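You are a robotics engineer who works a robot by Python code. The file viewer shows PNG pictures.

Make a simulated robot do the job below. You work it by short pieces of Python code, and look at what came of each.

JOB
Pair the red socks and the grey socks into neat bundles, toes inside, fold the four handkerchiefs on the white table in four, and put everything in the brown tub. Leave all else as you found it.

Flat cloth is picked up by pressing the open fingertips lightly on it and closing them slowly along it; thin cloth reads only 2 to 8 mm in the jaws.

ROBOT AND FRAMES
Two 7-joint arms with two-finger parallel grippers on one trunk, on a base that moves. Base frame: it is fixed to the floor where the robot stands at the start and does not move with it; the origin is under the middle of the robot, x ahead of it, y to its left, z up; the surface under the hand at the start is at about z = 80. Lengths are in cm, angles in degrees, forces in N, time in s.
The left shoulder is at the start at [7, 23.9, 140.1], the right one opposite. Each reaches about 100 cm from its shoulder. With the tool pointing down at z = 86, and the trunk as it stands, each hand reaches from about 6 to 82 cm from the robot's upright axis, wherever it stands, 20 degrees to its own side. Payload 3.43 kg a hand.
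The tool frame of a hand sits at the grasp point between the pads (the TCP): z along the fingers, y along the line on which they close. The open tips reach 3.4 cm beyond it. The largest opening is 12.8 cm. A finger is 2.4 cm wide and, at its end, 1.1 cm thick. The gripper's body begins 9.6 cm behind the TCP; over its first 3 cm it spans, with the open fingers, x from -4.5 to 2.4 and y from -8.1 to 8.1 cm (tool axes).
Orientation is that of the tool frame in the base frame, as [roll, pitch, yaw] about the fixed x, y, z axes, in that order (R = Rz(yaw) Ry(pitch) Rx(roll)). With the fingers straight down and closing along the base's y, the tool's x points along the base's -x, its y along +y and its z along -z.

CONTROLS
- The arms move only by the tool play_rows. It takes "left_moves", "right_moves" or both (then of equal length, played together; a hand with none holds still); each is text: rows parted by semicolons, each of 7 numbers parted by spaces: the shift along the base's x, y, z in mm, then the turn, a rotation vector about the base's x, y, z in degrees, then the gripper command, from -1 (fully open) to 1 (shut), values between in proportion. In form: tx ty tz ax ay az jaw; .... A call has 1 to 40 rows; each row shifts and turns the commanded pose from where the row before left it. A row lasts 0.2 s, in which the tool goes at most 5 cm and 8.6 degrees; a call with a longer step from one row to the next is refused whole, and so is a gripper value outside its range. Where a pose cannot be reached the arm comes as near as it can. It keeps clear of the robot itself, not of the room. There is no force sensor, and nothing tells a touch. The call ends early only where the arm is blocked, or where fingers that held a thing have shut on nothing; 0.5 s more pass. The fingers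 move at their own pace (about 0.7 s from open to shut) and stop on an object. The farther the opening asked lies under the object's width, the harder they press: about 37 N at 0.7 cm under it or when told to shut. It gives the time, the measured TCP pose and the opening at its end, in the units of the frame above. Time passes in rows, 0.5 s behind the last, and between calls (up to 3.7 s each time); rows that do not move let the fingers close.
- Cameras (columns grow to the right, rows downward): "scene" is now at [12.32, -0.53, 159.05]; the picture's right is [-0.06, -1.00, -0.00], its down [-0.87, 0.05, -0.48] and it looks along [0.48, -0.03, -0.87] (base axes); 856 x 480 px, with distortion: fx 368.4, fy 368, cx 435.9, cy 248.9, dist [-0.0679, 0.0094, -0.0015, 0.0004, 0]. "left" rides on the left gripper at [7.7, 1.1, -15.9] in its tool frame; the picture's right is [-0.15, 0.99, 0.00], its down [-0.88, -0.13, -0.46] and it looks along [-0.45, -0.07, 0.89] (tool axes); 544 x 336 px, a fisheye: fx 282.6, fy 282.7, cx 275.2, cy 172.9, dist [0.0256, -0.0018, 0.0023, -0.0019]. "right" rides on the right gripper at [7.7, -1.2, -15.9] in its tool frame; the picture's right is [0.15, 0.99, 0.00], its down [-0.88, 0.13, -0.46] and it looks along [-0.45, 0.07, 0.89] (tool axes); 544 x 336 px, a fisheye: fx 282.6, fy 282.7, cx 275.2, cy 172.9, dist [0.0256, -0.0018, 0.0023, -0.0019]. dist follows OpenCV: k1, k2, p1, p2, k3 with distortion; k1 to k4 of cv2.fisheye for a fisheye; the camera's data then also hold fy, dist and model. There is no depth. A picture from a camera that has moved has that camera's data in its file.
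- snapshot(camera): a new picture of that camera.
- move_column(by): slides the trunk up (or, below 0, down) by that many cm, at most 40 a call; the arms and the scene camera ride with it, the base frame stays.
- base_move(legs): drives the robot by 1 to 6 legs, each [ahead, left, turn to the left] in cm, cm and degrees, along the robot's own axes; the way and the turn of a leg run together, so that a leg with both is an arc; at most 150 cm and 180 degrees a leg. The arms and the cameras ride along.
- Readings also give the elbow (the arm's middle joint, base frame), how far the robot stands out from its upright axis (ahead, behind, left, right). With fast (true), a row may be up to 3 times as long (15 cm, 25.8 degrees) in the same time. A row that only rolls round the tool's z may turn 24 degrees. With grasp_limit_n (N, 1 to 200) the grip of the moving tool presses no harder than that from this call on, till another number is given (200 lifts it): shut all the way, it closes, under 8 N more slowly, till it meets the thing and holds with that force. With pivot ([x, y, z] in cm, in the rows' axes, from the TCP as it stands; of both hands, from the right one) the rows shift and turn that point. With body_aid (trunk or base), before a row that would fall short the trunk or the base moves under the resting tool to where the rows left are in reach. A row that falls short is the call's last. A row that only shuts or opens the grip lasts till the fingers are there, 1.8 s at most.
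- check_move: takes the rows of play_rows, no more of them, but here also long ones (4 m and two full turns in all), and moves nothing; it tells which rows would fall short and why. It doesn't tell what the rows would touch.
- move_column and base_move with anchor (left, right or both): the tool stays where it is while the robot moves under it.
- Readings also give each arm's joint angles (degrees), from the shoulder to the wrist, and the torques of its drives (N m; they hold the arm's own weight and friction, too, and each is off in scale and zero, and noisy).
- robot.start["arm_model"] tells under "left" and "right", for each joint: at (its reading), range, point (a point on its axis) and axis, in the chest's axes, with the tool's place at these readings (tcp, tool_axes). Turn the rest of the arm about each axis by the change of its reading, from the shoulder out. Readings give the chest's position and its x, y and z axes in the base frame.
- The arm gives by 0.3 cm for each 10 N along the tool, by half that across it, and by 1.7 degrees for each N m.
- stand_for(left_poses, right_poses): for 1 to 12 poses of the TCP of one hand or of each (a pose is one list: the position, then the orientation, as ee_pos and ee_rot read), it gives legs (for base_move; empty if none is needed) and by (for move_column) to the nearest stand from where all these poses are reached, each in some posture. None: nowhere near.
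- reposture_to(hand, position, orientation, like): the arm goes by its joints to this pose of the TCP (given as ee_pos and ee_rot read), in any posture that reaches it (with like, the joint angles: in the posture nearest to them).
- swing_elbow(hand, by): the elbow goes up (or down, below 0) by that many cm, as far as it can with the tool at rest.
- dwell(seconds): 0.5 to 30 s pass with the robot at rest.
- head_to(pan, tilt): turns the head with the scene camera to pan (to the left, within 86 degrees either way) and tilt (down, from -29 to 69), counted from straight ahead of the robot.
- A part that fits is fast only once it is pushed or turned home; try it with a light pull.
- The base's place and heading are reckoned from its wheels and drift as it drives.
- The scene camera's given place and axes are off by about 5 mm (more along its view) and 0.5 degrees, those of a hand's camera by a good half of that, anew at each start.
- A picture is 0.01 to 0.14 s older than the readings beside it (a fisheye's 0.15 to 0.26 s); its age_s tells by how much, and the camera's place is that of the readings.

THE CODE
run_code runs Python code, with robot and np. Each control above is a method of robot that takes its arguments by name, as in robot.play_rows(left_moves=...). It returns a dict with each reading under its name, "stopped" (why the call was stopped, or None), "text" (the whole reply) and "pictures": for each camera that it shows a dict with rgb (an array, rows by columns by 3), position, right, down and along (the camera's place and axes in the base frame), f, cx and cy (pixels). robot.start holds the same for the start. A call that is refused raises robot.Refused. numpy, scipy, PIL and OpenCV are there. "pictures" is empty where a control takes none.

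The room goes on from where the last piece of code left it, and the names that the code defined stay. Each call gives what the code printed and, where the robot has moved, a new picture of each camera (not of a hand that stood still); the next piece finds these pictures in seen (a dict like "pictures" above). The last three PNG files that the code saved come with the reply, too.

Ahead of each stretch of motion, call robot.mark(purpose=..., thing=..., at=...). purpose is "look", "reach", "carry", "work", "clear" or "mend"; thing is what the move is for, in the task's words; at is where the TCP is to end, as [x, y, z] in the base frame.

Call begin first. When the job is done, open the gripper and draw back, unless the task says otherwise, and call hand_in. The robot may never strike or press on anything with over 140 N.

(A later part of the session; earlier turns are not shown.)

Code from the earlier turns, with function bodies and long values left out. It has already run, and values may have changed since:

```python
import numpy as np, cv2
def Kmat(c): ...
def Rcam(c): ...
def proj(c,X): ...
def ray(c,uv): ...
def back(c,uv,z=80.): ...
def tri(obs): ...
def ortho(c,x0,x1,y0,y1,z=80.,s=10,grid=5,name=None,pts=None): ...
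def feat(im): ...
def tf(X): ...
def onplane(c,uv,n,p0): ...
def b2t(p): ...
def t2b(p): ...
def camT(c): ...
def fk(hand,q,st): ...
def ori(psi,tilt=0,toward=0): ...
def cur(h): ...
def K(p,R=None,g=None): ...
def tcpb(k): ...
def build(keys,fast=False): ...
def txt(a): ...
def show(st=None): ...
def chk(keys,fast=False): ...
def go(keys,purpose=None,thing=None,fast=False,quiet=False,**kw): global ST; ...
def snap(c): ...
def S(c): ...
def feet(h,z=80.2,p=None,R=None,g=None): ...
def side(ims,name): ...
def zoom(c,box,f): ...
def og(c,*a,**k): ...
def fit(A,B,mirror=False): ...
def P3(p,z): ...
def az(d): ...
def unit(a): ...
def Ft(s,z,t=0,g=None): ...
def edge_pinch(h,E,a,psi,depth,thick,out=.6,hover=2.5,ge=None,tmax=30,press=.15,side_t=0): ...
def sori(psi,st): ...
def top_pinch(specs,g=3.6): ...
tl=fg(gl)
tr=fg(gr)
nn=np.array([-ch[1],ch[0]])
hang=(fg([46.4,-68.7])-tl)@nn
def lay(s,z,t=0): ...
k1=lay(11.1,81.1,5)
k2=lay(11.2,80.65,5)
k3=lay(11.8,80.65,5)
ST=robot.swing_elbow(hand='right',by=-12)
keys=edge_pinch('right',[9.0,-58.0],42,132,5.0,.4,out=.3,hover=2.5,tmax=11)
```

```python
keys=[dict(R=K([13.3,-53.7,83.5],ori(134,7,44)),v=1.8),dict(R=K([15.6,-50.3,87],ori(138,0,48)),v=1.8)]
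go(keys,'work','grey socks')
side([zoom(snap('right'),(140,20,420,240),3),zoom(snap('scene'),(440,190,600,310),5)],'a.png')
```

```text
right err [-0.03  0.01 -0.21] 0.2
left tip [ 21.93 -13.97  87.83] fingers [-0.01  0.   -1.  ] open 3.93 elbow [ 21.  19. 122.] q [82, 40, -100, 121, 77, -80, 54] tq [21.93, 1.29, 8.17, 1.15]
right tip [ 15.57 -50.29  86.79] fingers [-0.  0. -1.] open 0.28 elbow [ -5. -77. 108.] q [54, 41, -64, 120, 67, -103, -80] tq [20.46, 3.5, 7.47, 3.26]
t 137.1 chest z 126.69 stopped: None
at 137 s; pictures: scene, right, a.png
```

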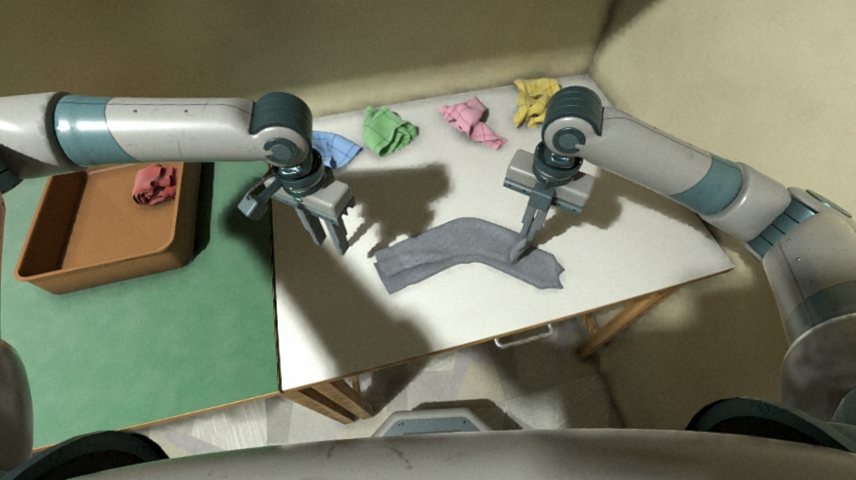

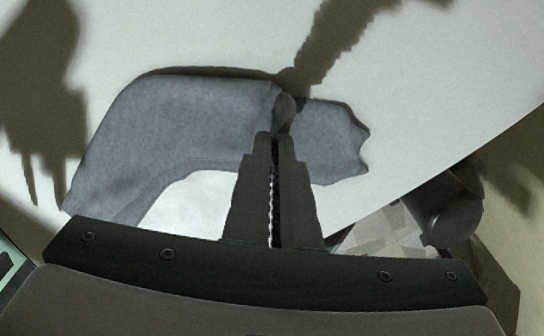

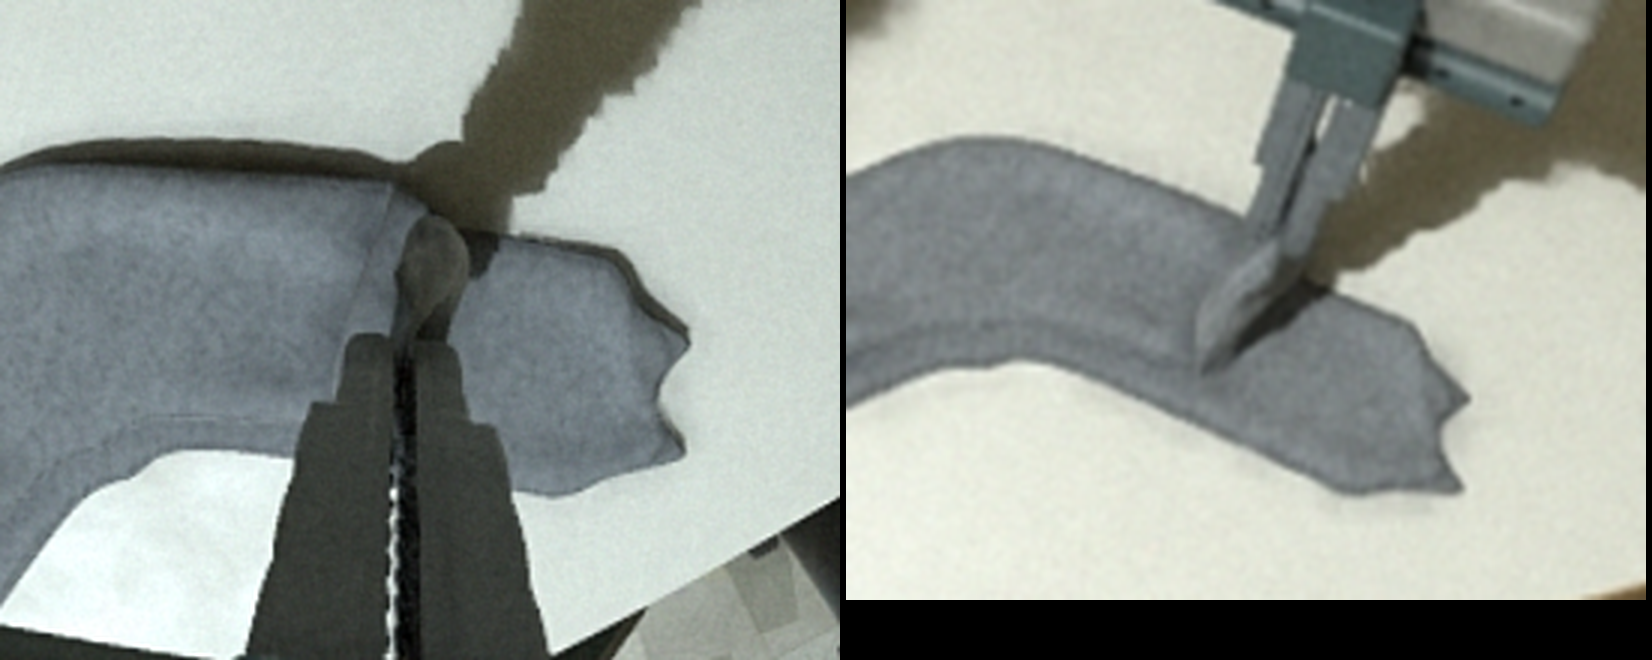

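```python
fd=unit(50)
keys=[dict(R=K([18,-47.3,85.5],ori(140,-7,50)),v=1.8),dict(R=K([19.0,-45.8,81.5],ori(140,-12,50)),v=1.5)]
go(keys,'work','grey socks',quiet=True)
p=np.array([19.0,-45.8])
keys=[dict(R=K(P3(p+fd*.5,81.6),ori(140,-8,50),2.4),n=2),dict(R=K(P3(p+fd*3.5,81.6),ori(140,0,50)),v=1.2),dict(R=K(P3(p+fd*2.5,85.5),ori(140,0,50)),v=2.5),
      dict(R=K([9.5,-55,85],ori(138,2,48),4.5),v=3.5)]
if chk(keys): go(keys,'mend','toe of the lower grey sock')
side([og(snap('scene'),0,35,-65,-30,s=20,z=80.4),og(snap('right'),0,30,-65,-35,s=24,z=80.3)],'a.png')
```

```text
12 rows: every row is in reach
right err [ 0.02 -0.07 -0.03] 0.2
left tip [ 21.98 -13.97  87.79] fingers [-0.01  0.   -1.  ] open 3.93 elbow [ 21.  19. 122.] q [82, 40, -100, 121, 77, -80, 54] tq [22.44, 0.24, 8.16, 1.52]
right tip [  9.52 -55.07  84.97] fingers [ 0.02  0.03 -1.  ] open 4.46 elbow [-12. -83. 113.] q [57, 55, -75, 128, 67, -89, -80] tq [17.07, 6.12, 7.64, 2.91]
t 141.8 chest z 126.64 stopped: None
at 142 s; pictures: scene, right, a.png
```

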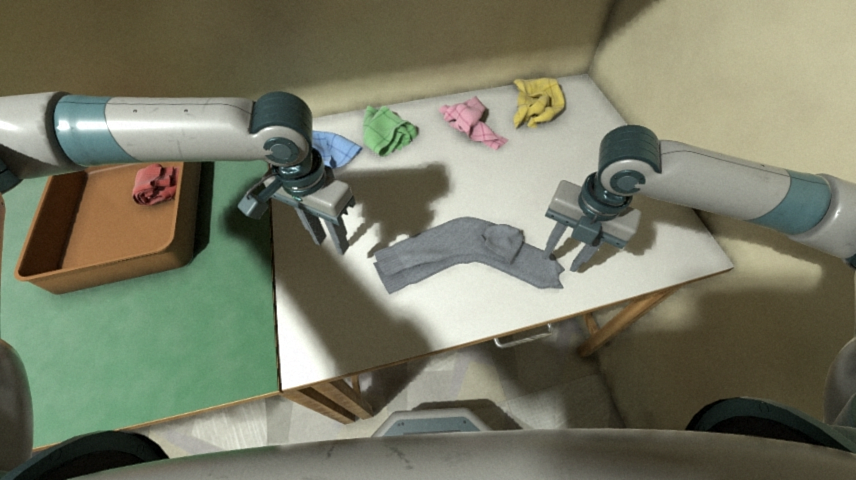

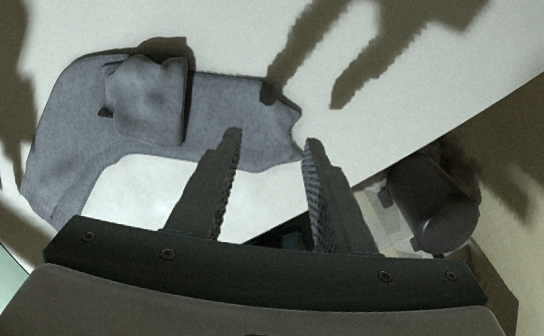

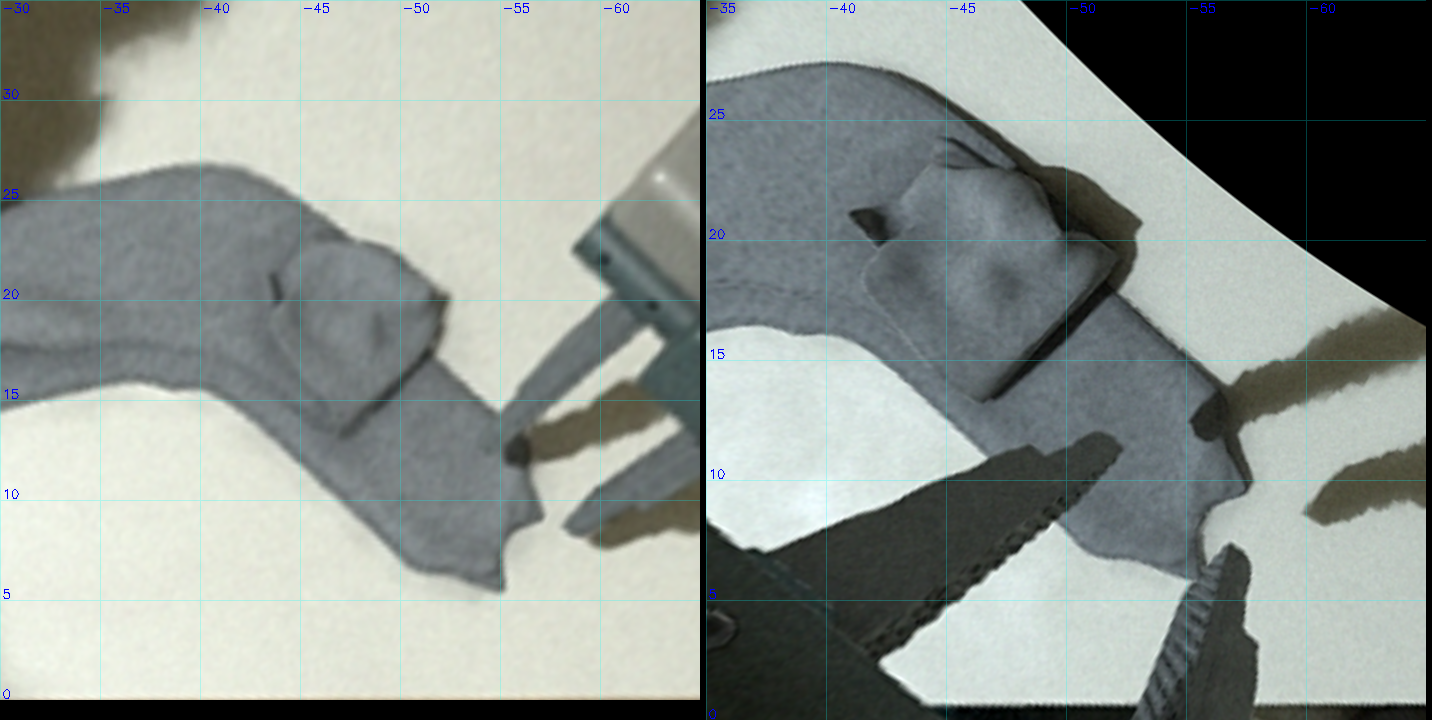

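```python
toe=np.array([7.7,-56.7]);fa=46.;fd=unit(fa)
keys=[dict(R=Ft(3.8,81.3,0,3.4),v=2.5),dict(R=Ft(3.8,80.05,0),n=2),dict(R=Ft(5.3,80.05,0,0),n=6),dict(n=1)]
go(keys,'reach','toe of the lower grey sock',quiet=True);print(ST['right_opening'])
if ST['right_opening']>.15:
    keys=[dict(R=Ft(6.3,83.5,0),v=1.8),dict(R=Ft(10,86.8,-4),v=1.8),dict(R=Ft(13.8,85.7,-9),v=1.8),dict(R=Ft(15.2,82.2,-13),v=1.5)]
    go(keys,'work','grey socks')
side([zoom(snap('right'),(140,20,420,240),3),zoom(snap('scene'),(440,190,600,310),5)],'a.png')
```

```text
0.35
right err [-0.03  0.06 -0.21] 0.3
left tip [ 21.94 -13.93  87.81] fingers [-0.01  0.   -1.  ] open 3.93 elbow [ 21.  19. 122.] q [82, 40, -100, 122, 77, -80, 54] tq [22.5, 1.47, 8.39, 1.45]
right tip [ 18.23 -45.71  81.99] fingers [-0.15 -0.16 -0.98] open 0.32 elbow [  4. -70. 111.] q [66, 28, -85, 104, 71, -101, -73] tq [23.45, -0.22, 7.98, 2.5]
t 147.0 chest z 126.62 stopped: None
at 147 s; pictures: scene, right, a.png
```

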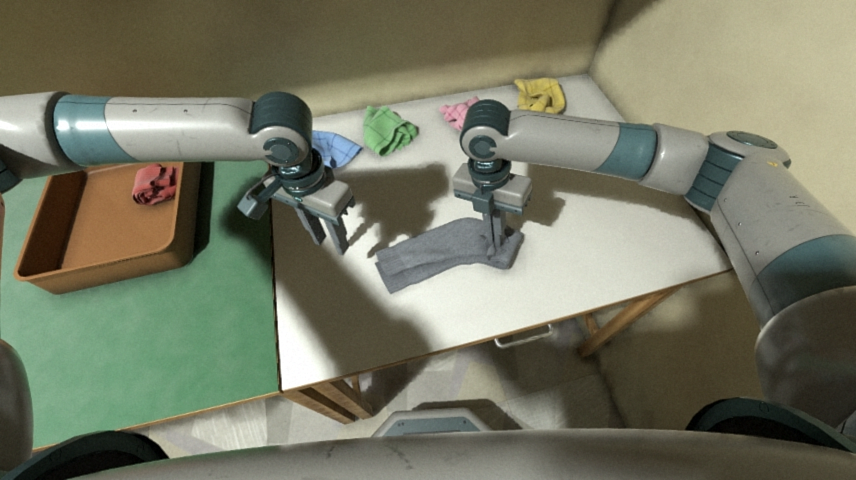

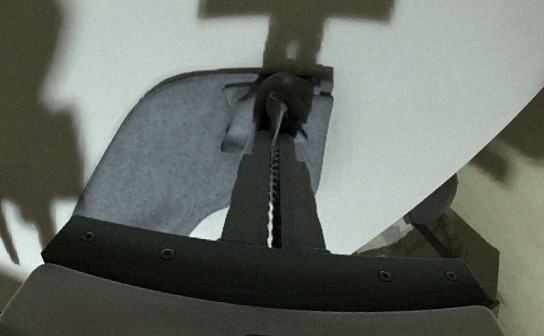

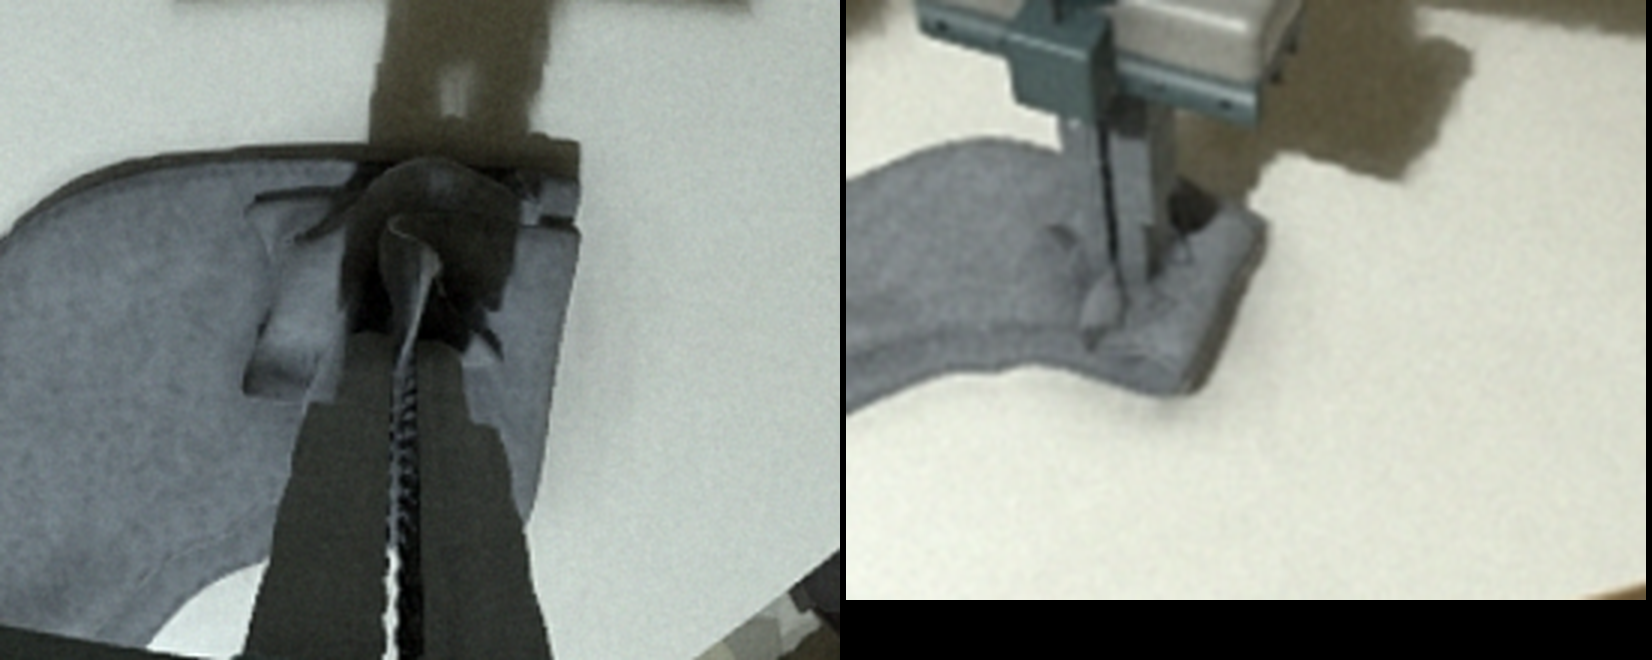

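```python
keys=[dict(R=Ft(15.6,82.2,-9,2.4),n=2),dict(R=Ft(19.2,82.2,0),v=1.2),dict(R=Ft(18,86,0),v=2.5),dict(R=Ft(10,86.5,4,5),v=3)]
if chk(keys): go(keys,'clear','grey socks')
side([og(snap('scene'),5,35,-58,-18,s=20,z=80.6),og(snap('right'),5,35,-58,-33,s=24,z=81)],'a.png')
```

```text
10 rows: every row is in reach
right err [0.05 0.01 0.04] 0.3
left tip [ 21.98 -13.95  87.79] fingers [-0.01  0.   -1.  ] open 3.93 elbow [ 21.  19. 122.] q [82, 40, -100, 121, 77, -80, 54] tq [22.29, 0.55, 8.23, 1.23]
right tip [ 14.7  -49.49  86.54] fingers [ 0.04  0.05 -1.  ] open 4.99 elbow [ -5. -79. 113.] q [63, 46, -78, 123, 69, -90, -73] tq [19.81, 2.98, 7.89, 2.4]
t 149.7 chest z 126.62 stopped: None
at 150 s; pictures: scene, right, a.png
```

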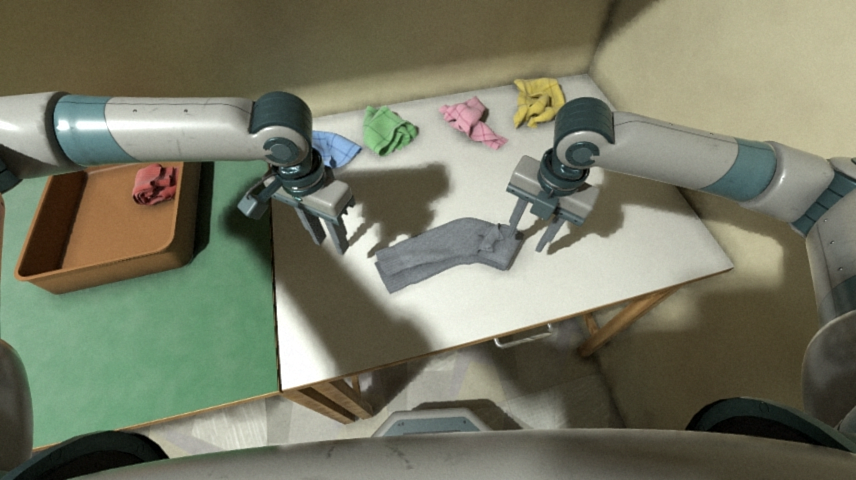

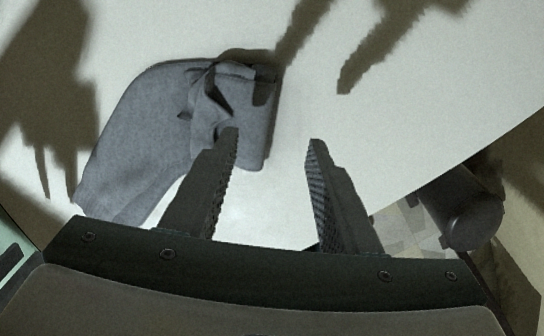

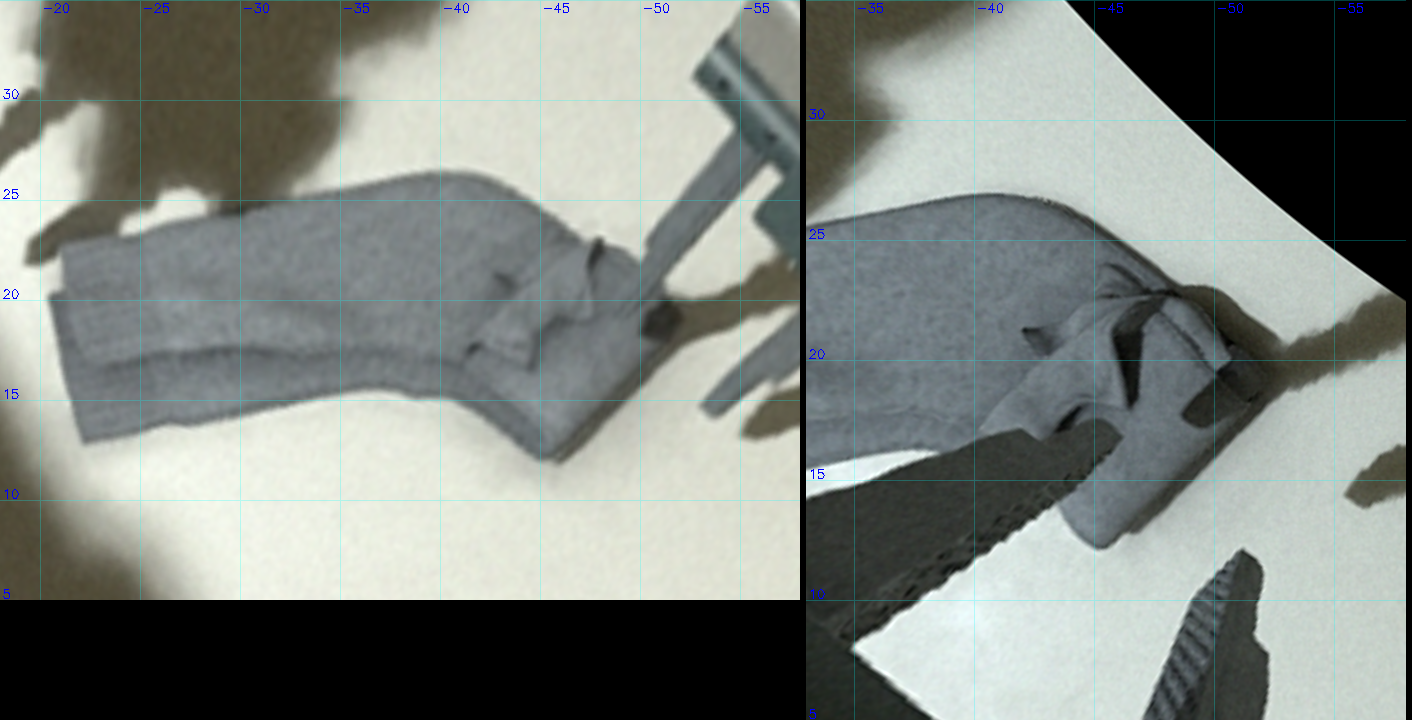

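```python
keys=edge_pinch('right',[15.6,-49.1],43,133,4.1,.75,out=.7,ge=1.3,tmax=14,press=.2)
if chk(keys): go(keys,'reach','grey socks')
side([zoom(snap('right'),(100,20,420,240),3.5)],'a.png')
```

```text
12 rows: every row is in reach
right err [-0.09 -0.09  0.4 ] 0.5
left tip [ 21.91 -13.96  87.84] fingers [-0.01  0.   -1.  ] open 3.93 elbow [ 21.  19. 122.] q [82, 40, -100, 121, 77, -80, 54] tq [21.88, 1.14, 8.11, 1.23]
right tip [ 18.05 -46.83  80.68] fingers [ 0.18  0.17 -0.97] open 0.76 elbow [ -7. -79. 109.] q [55, 46, -78, 119, 58, -76, -73] tq [15.67, 3.38, 4.87, 1.76]
t 156.9 chest z 126.62 stopped: None
at 157 s; pictures: scene, right, a.png
```

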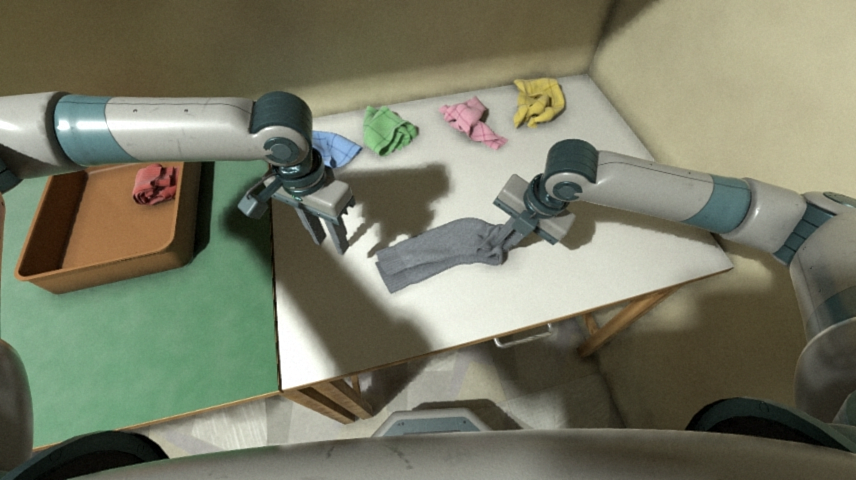

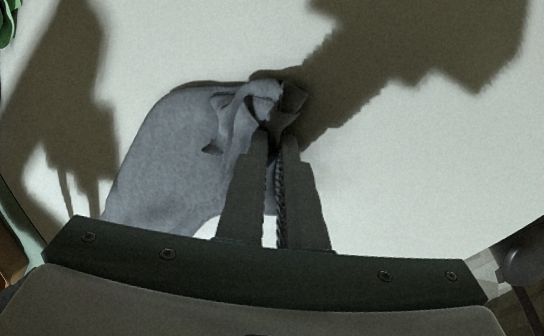

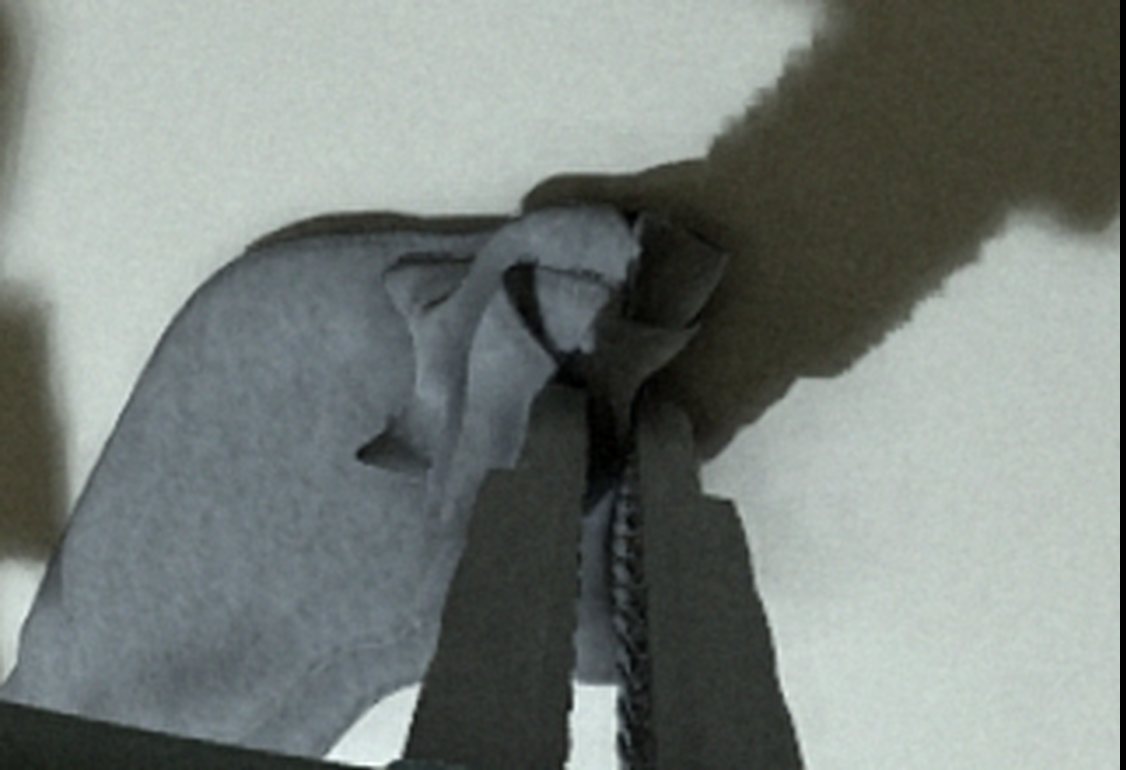

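```python
keys=[dict(R=K([18.7,-45.6,84.2],ori(139,8,49)),v=1.8),dict(R=K([20,-41,87.3],ori(161,2,70)),L=K([21,-7,88],ori(-15)),v=1.8),
      dict(R=K([20.6,-37,85.8],ori(184,-4,94)),v=1.8),dict(R=K([20.6,-35.3,82.3],ori(190,-8,100)),v=1.5)]
if chk(keys): go(keys,'work','grey socks',who='right')
side([zoom(snap('right'),(100,20,420,240),3.5)],'a.png')
```

```text
13 rows: every row is in reach
left err [ 0.02 -0.06 -0.06] 0.3
right err [ 0.05  0.08 -0.42] 0.6
left tip [21.02 -7.06 87.94] fingers [-0. -0. -1.] open 3.93 elbow [ 17.  26. 121.] q [80, 51, -99, 127, 75, -81, 74] tq [19.85, 1.12, 7.84, 1.33]
right tip [ 20.65 -35.22  81.88] fingers [ 0.02 -0.15 -0.99] open 0.69 elbow [  9. -63. 112.] q [69, 18, -92, 105, 65, -95, -113] tq [23.0, -1.59, 8.08, 2.77]
t 160.8 chest z 126.62 stopped: None
at 161 s; pictures: scene, right, left, a.png
```

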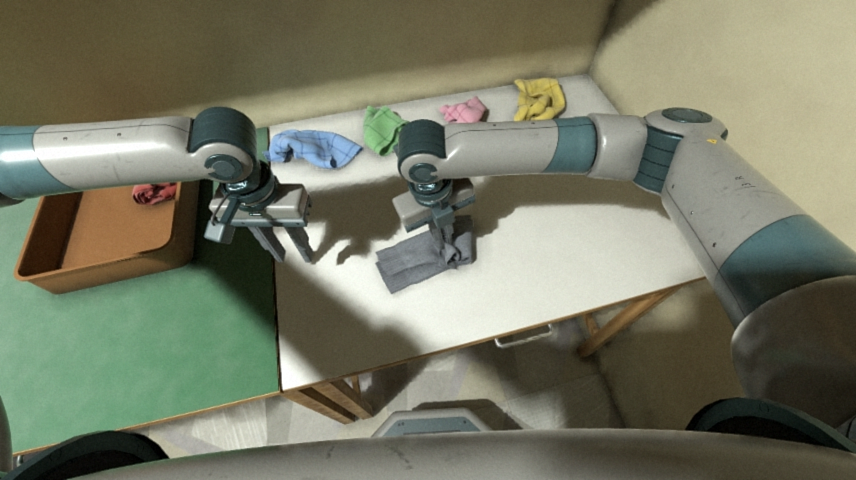

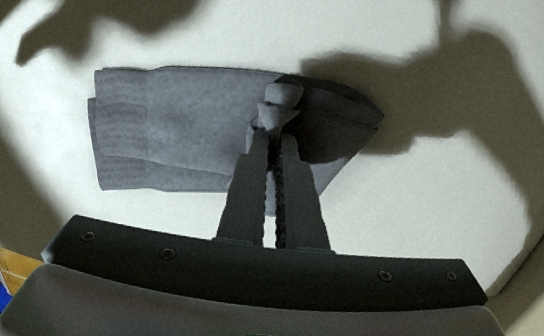

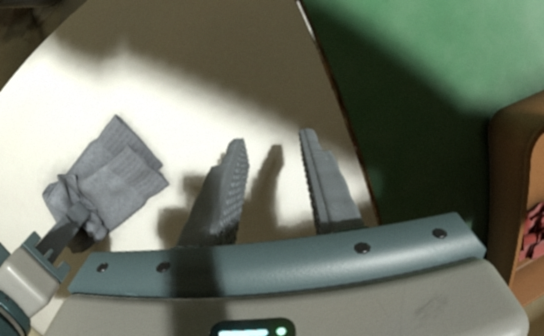

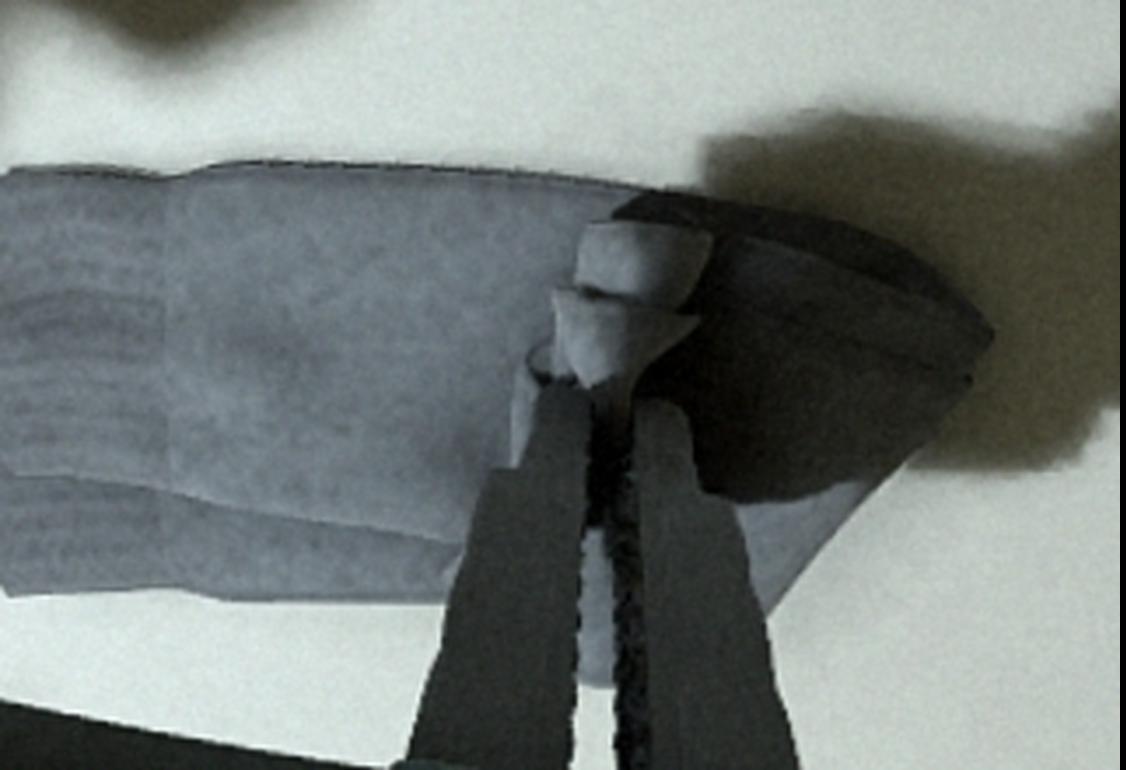

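```python
keys=[dict(R=K([20.5,-34.8,82.3],ori(190,-4,100),2.8),n=2),dict(R=K([20.1,-32.2,82.3],ori(190,3,100)),v=1.2),dict(R=K([21,-34,87],ori(180,3,100)),v=2.5),
      dict(R=K([30,-48,91],ori(135)),L=K([19,-12,88],ori(0)),v=4),dict(R=K([36,-56,92],ori(90,15,-10),4),L=K([18,-19,86],ori(11),4.4),v=4)]
if chk(keys): go(keys,'clear','grey socks',who='right')
side([og(snap('scene'),8,32,-48,-14,s=20,z=80.6),og(snap('left'),8,32,-48,-14,s=20,z=80.5)],'a.png')
```

```text
19 rows: every row is in reach
left err [ 0.02  0.02 -0.02] 0.5
right err [-0.03 -0.07 -0.04] 0.3
left tip [ 18.02 -18.98  85.98] fingers [ 0.    0.01 -1.  ] open 4.23 elbow [ 22.  14. 118.] q [77, 33, -97, 123, 72, -85, 115] tq [22.98, 1.36, 8.11, 1.86]
right tip [ 35.97 -56.07  91.96] fingers [ 0.26 -0.05 -0.97] open 4.09 elbow [  2. -75. 115.] q [70, 36, -72, 94, 62, -88, -48] tq [24.94, 0.86, 8.83, 2.36]
t 170.0 chest z 126.64 stopped: None
at 170 s; pictures: scene, right, left, a.png
```

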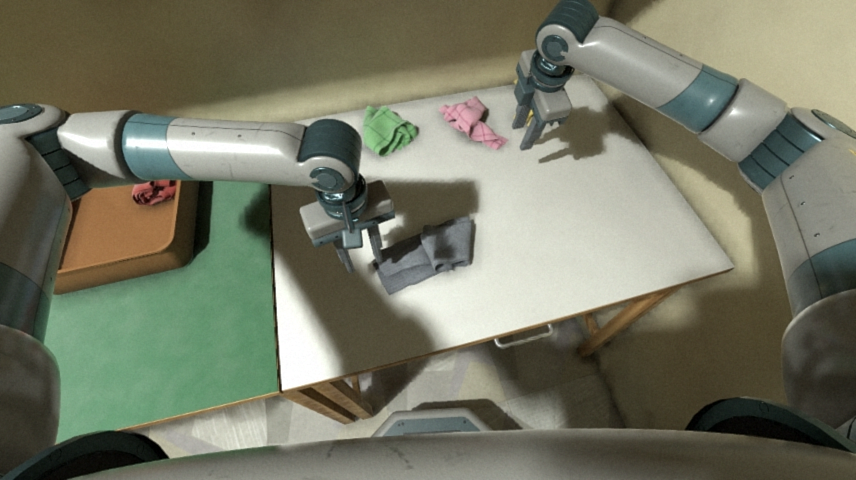

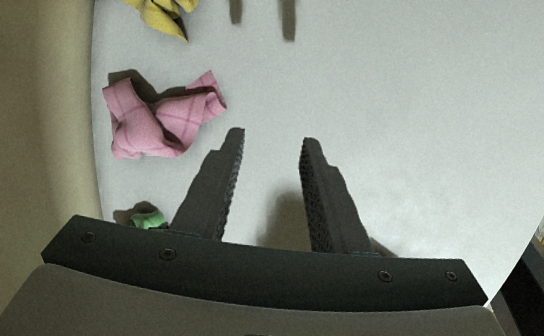

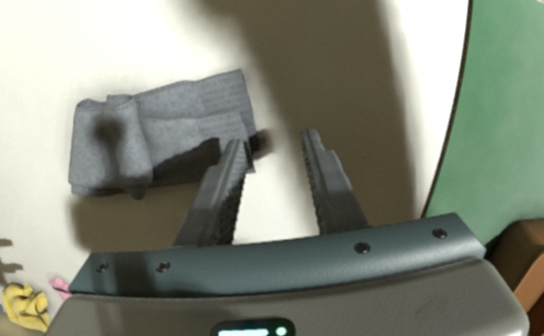

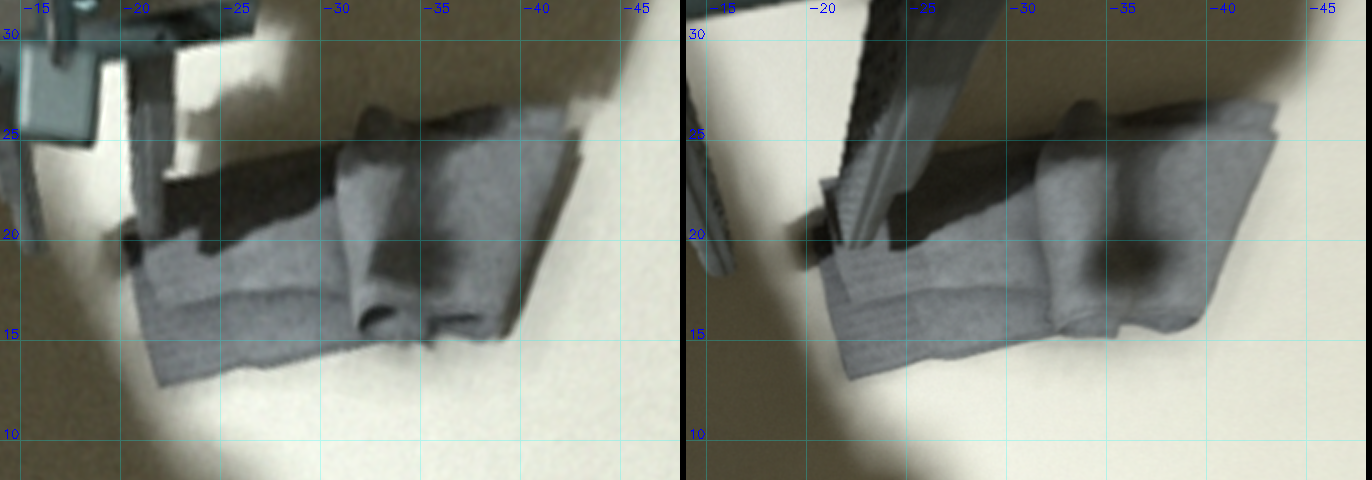

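```python
Rc=ori(11);d=unit(-79);e=np.array([18.3,-22.4])
keys=[dict(L=K(P3(e+d*1.85,81.6),Rc,3.7),v=2.5),dict(L=K(P3(e+d*1.85,80.2)),n=2),dict(L=K(P3(e+d*3.4,80.2),None,0.6),n=6),dict(L=K(None,None,0),n=1)]
go(keys,'reach','cuffs of the grey socks',quiet=True);print(ST['left_opening'])
if ST['left_opening']>.5:
    keys=[dict(L=K([19.3,-26.8,84],ori(11,3,-79)),v=1.8),dict(L=K([20.2,-30.5,87],ori(9,-2,-81)),v=1.8),
      dict(L=K([20.9,-34.3,86],ori(6,-9,-84)),v=1.8),dict(L=K([21.1,-35.8,83.2],ori(5,-14,-85)),v=1.5)]
    if chk(keys): go(keys,'work','grey socks')
side([zoom(snap('left'),(140,20,420,240),3),zoom(snap('scene'),(370,190,500,300),5.5)],'a.png')
```

```text
0.69
11 rows: every row is in reach
left err [-0.07 -0.03 -0.23] 0.1
left tip [ 21.03 -35.83  82.97] fingers [-0.02  0.24 -0.97] open 0.64 elbow [ 23.  -9. 116.] q [77, 2, -100, 86, 80, -93, 103] tq [25.27, -2.11, 7.8, 1.6]
right tip [ 35.96 -56.12  92.03] fingers [ 0.26 -0.05 -0.97] open 4.09 elbow [  2. -75. 115.] q [70, 36, -72, 94, 62, -88, -48] tq [25.32, 0.68, 8.88, 2.03]
t 180.1 chest z 126.62 stopped: None
at 181 s; pictures: scene, left, a.png
```

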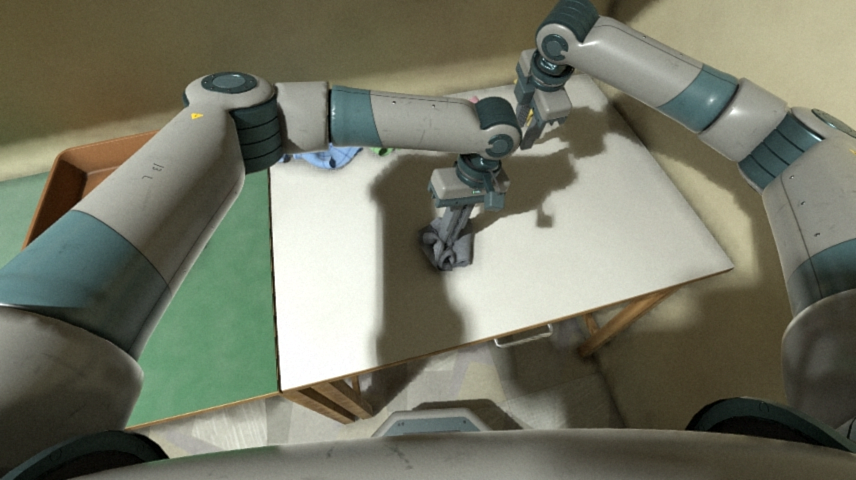

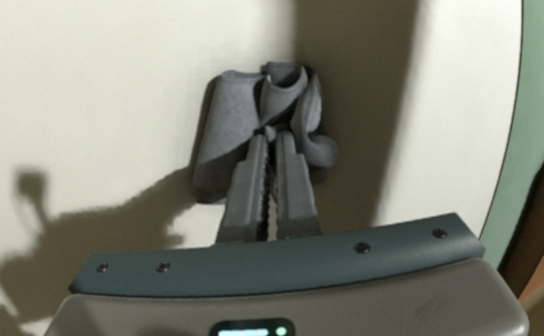

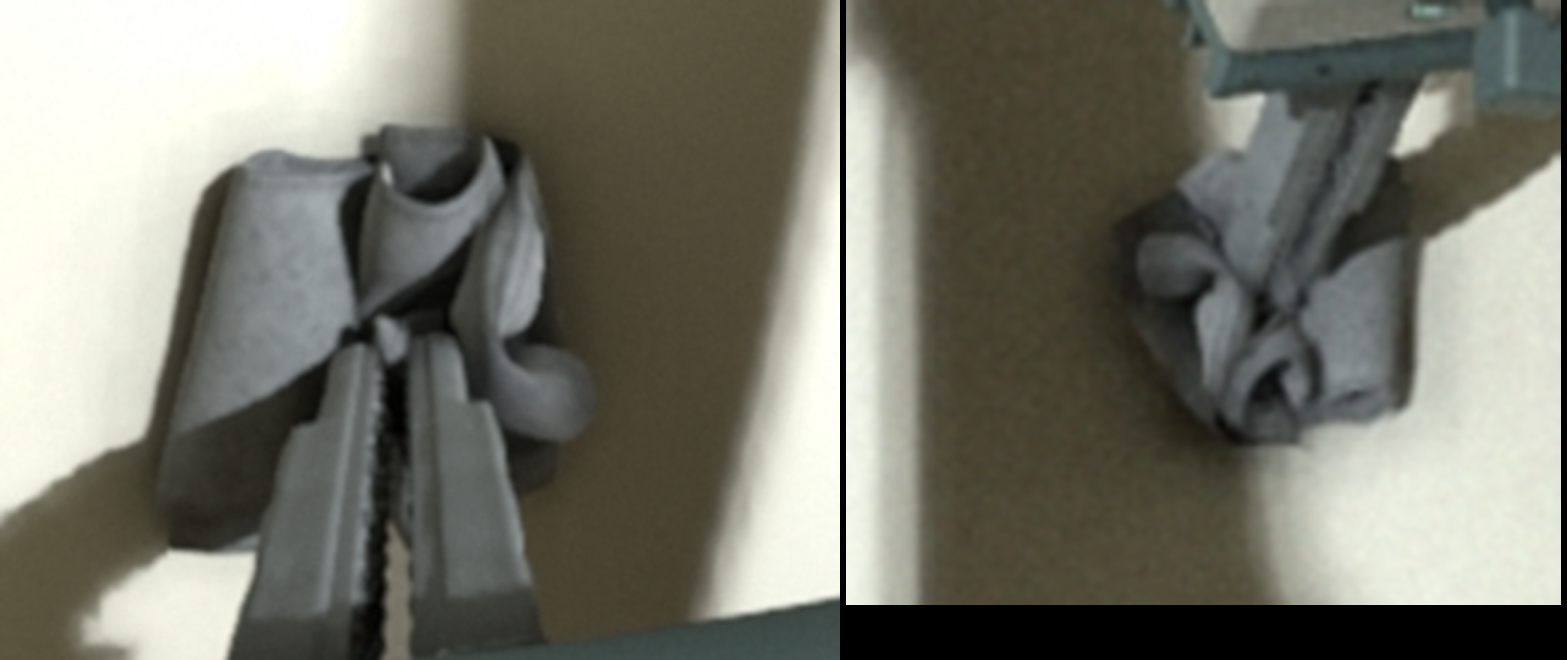

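```python
keys=[dict(L=K([21.1,-36.1,83.2],ori(5,-12,-85),2.2),n=2),dict(L=K([21.4,-40,83.1],ori(5,-8,-85)),v=1.2),dict(L=K([21.6,-43,83.1],ori(5,-4,-85)),v=1.2),dict(L=K([21,-43.5,87],ori(-5)),v=2.5),
      dict(L=K([17,-33,90],ori(-88),7),v=4)]
if chk(keys): go(keys,'clear','grey socks')
side([zoom(snap('left'),(140,20,420,240),3),zoom(snap('scene'),(380,190,510,300),5.5)],'a.png')
```

```text
22 rows: every row is in reach
left err [ 0.06 -0.03 -0.09] 0.1
left tip [ 17.06 -33.03  89.91] fingers [ 0. -0. -1.] open 6.95 elbow [ 25.  -0. 122.] q [84, 14, -99, 111, 81, -82, 22] tq [25.59, -0.66, 8.54, 1.05]
right tip [ 35.97 -56.14  92.  ] fingers [ 0.26 -0.05 -0.97] open 4.09 elbow [  2. -75. 115.] q [70, 36, -72, 94, 62, -88, -48] tq [25.35, 0.83, 9.2, 2.38]
t 189.8 chest z 126.7 stopped: None
at 190 s; pictures: scene, left, a.png
```

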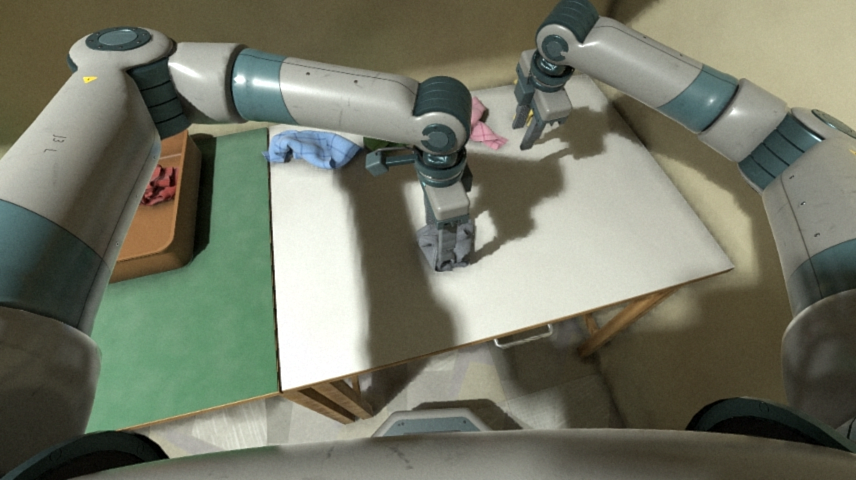

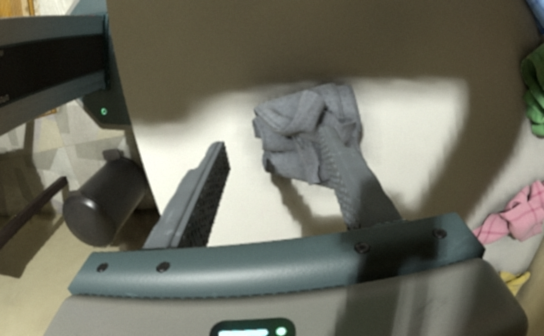

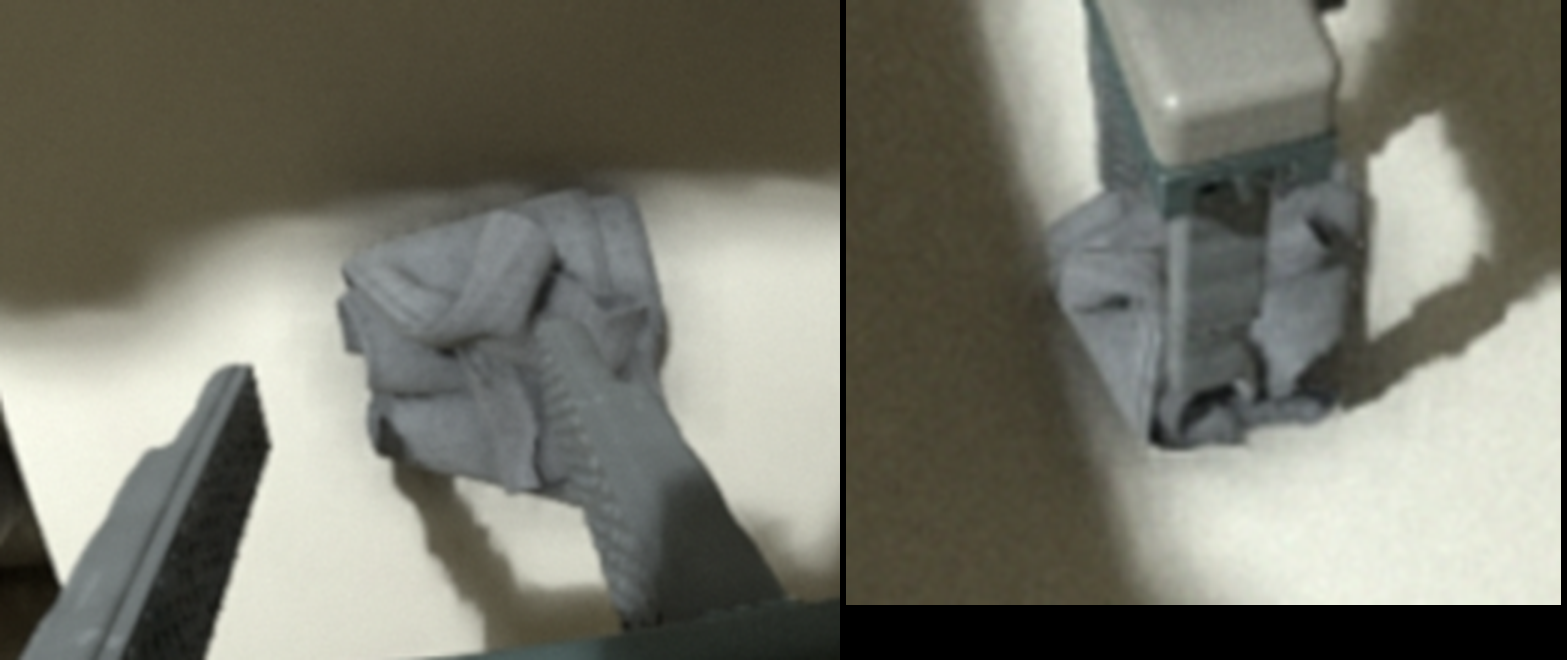

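```python
def snapn(c,n=6):
    ss=[snap(c) for _ in range(n)];d=dict(ss[-1]);d['rgb']=np.mean([s['rgb'] for s in ss],0).round().astype(np.uint8);return d
def enh(im,lo=1,hi=99.5,sharp=1.0,sig=4):
    f=im.astype(np.float32);f=f+sharp*(f-cv2.GaussianBlur(f,(0,0),sig))
    a,b=np.percentile(f,[lo,hi]);return np.clip((f-a)/(b-a)*255,0,255).astype(np.uint8)
l=snapn('left');sc=snapn('scene')
side([enh(og(l,11,31,-46,-26,s=36,z=82.5),hi=70),enh(og(sc,11,31,-46,-26,s=36,z=82),hi=70)],'a.png')
```

```text
at 190 s; pictures: a.png
```

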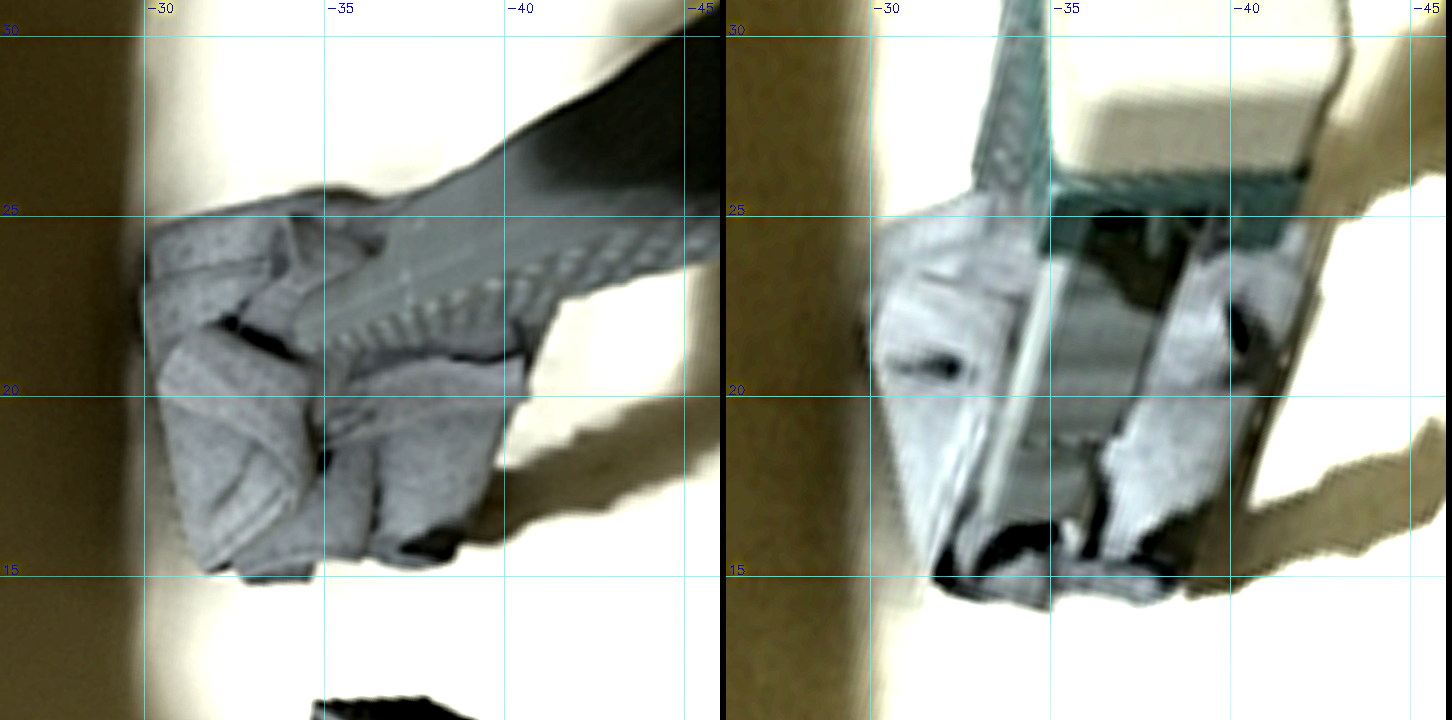

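```python
Rb=sori(-84,10)
keys=[dict(L=K([17.8,-27,86],Rb,1.6),v=3),dict(L=K([18,-27.3,82.7]),v=2),dict(L=K([18.3,-30,83.5]),v=1.1),dict(L=K([18.8,-34,83.8]),v=1.1),dict(L=K([19.3,-39,83.3]),v=1.2),
      dict(L=K([19.3,-41,84]),v=1.2),dict(L=K([18,-39,88]),v=2.5),dict(L=K([12,-31,89],ori(-88,12,0),6.5),v=3.5)]
if chk(keys): go(keys,'mend','outer cuff of the grey socks')
l=snapn('left');sc=snapn('scene')
side([enh(og(l,11,31,-48,-28,s=36,z=82.5),hi=70,sharp=.6),enh(og(sc,11,31,-48,-28,s=36,z=82),hi=70,sharp=.6)],'a.png')
```

```text
24 rows: every row is in reach
left err [0.01 0.02 0.04] 0.2
left tip [ 12.01 -30.98  89.04] fingers [ 0.21 -0.   -0.98] open 6.53 elbow [ 25.  -3. 121.] q [84, 10, -104, 126, 67, -90, 42] tq [23.17, -0.9, 7.79, 1.47]
right tip [ 35.99 -56.14  91.97] fingers [ 0.26 -0.05 -0.97] open 4.09 elbow [  2. -75. 115.] q [70, 36, -72, 94, 62, -88, -48] tq [24.96, 0.8, 9.05, 2.18]
t 195.2 chest z 126.63 stopped: None
at 195 s; pictures: scene, left, a.png
```

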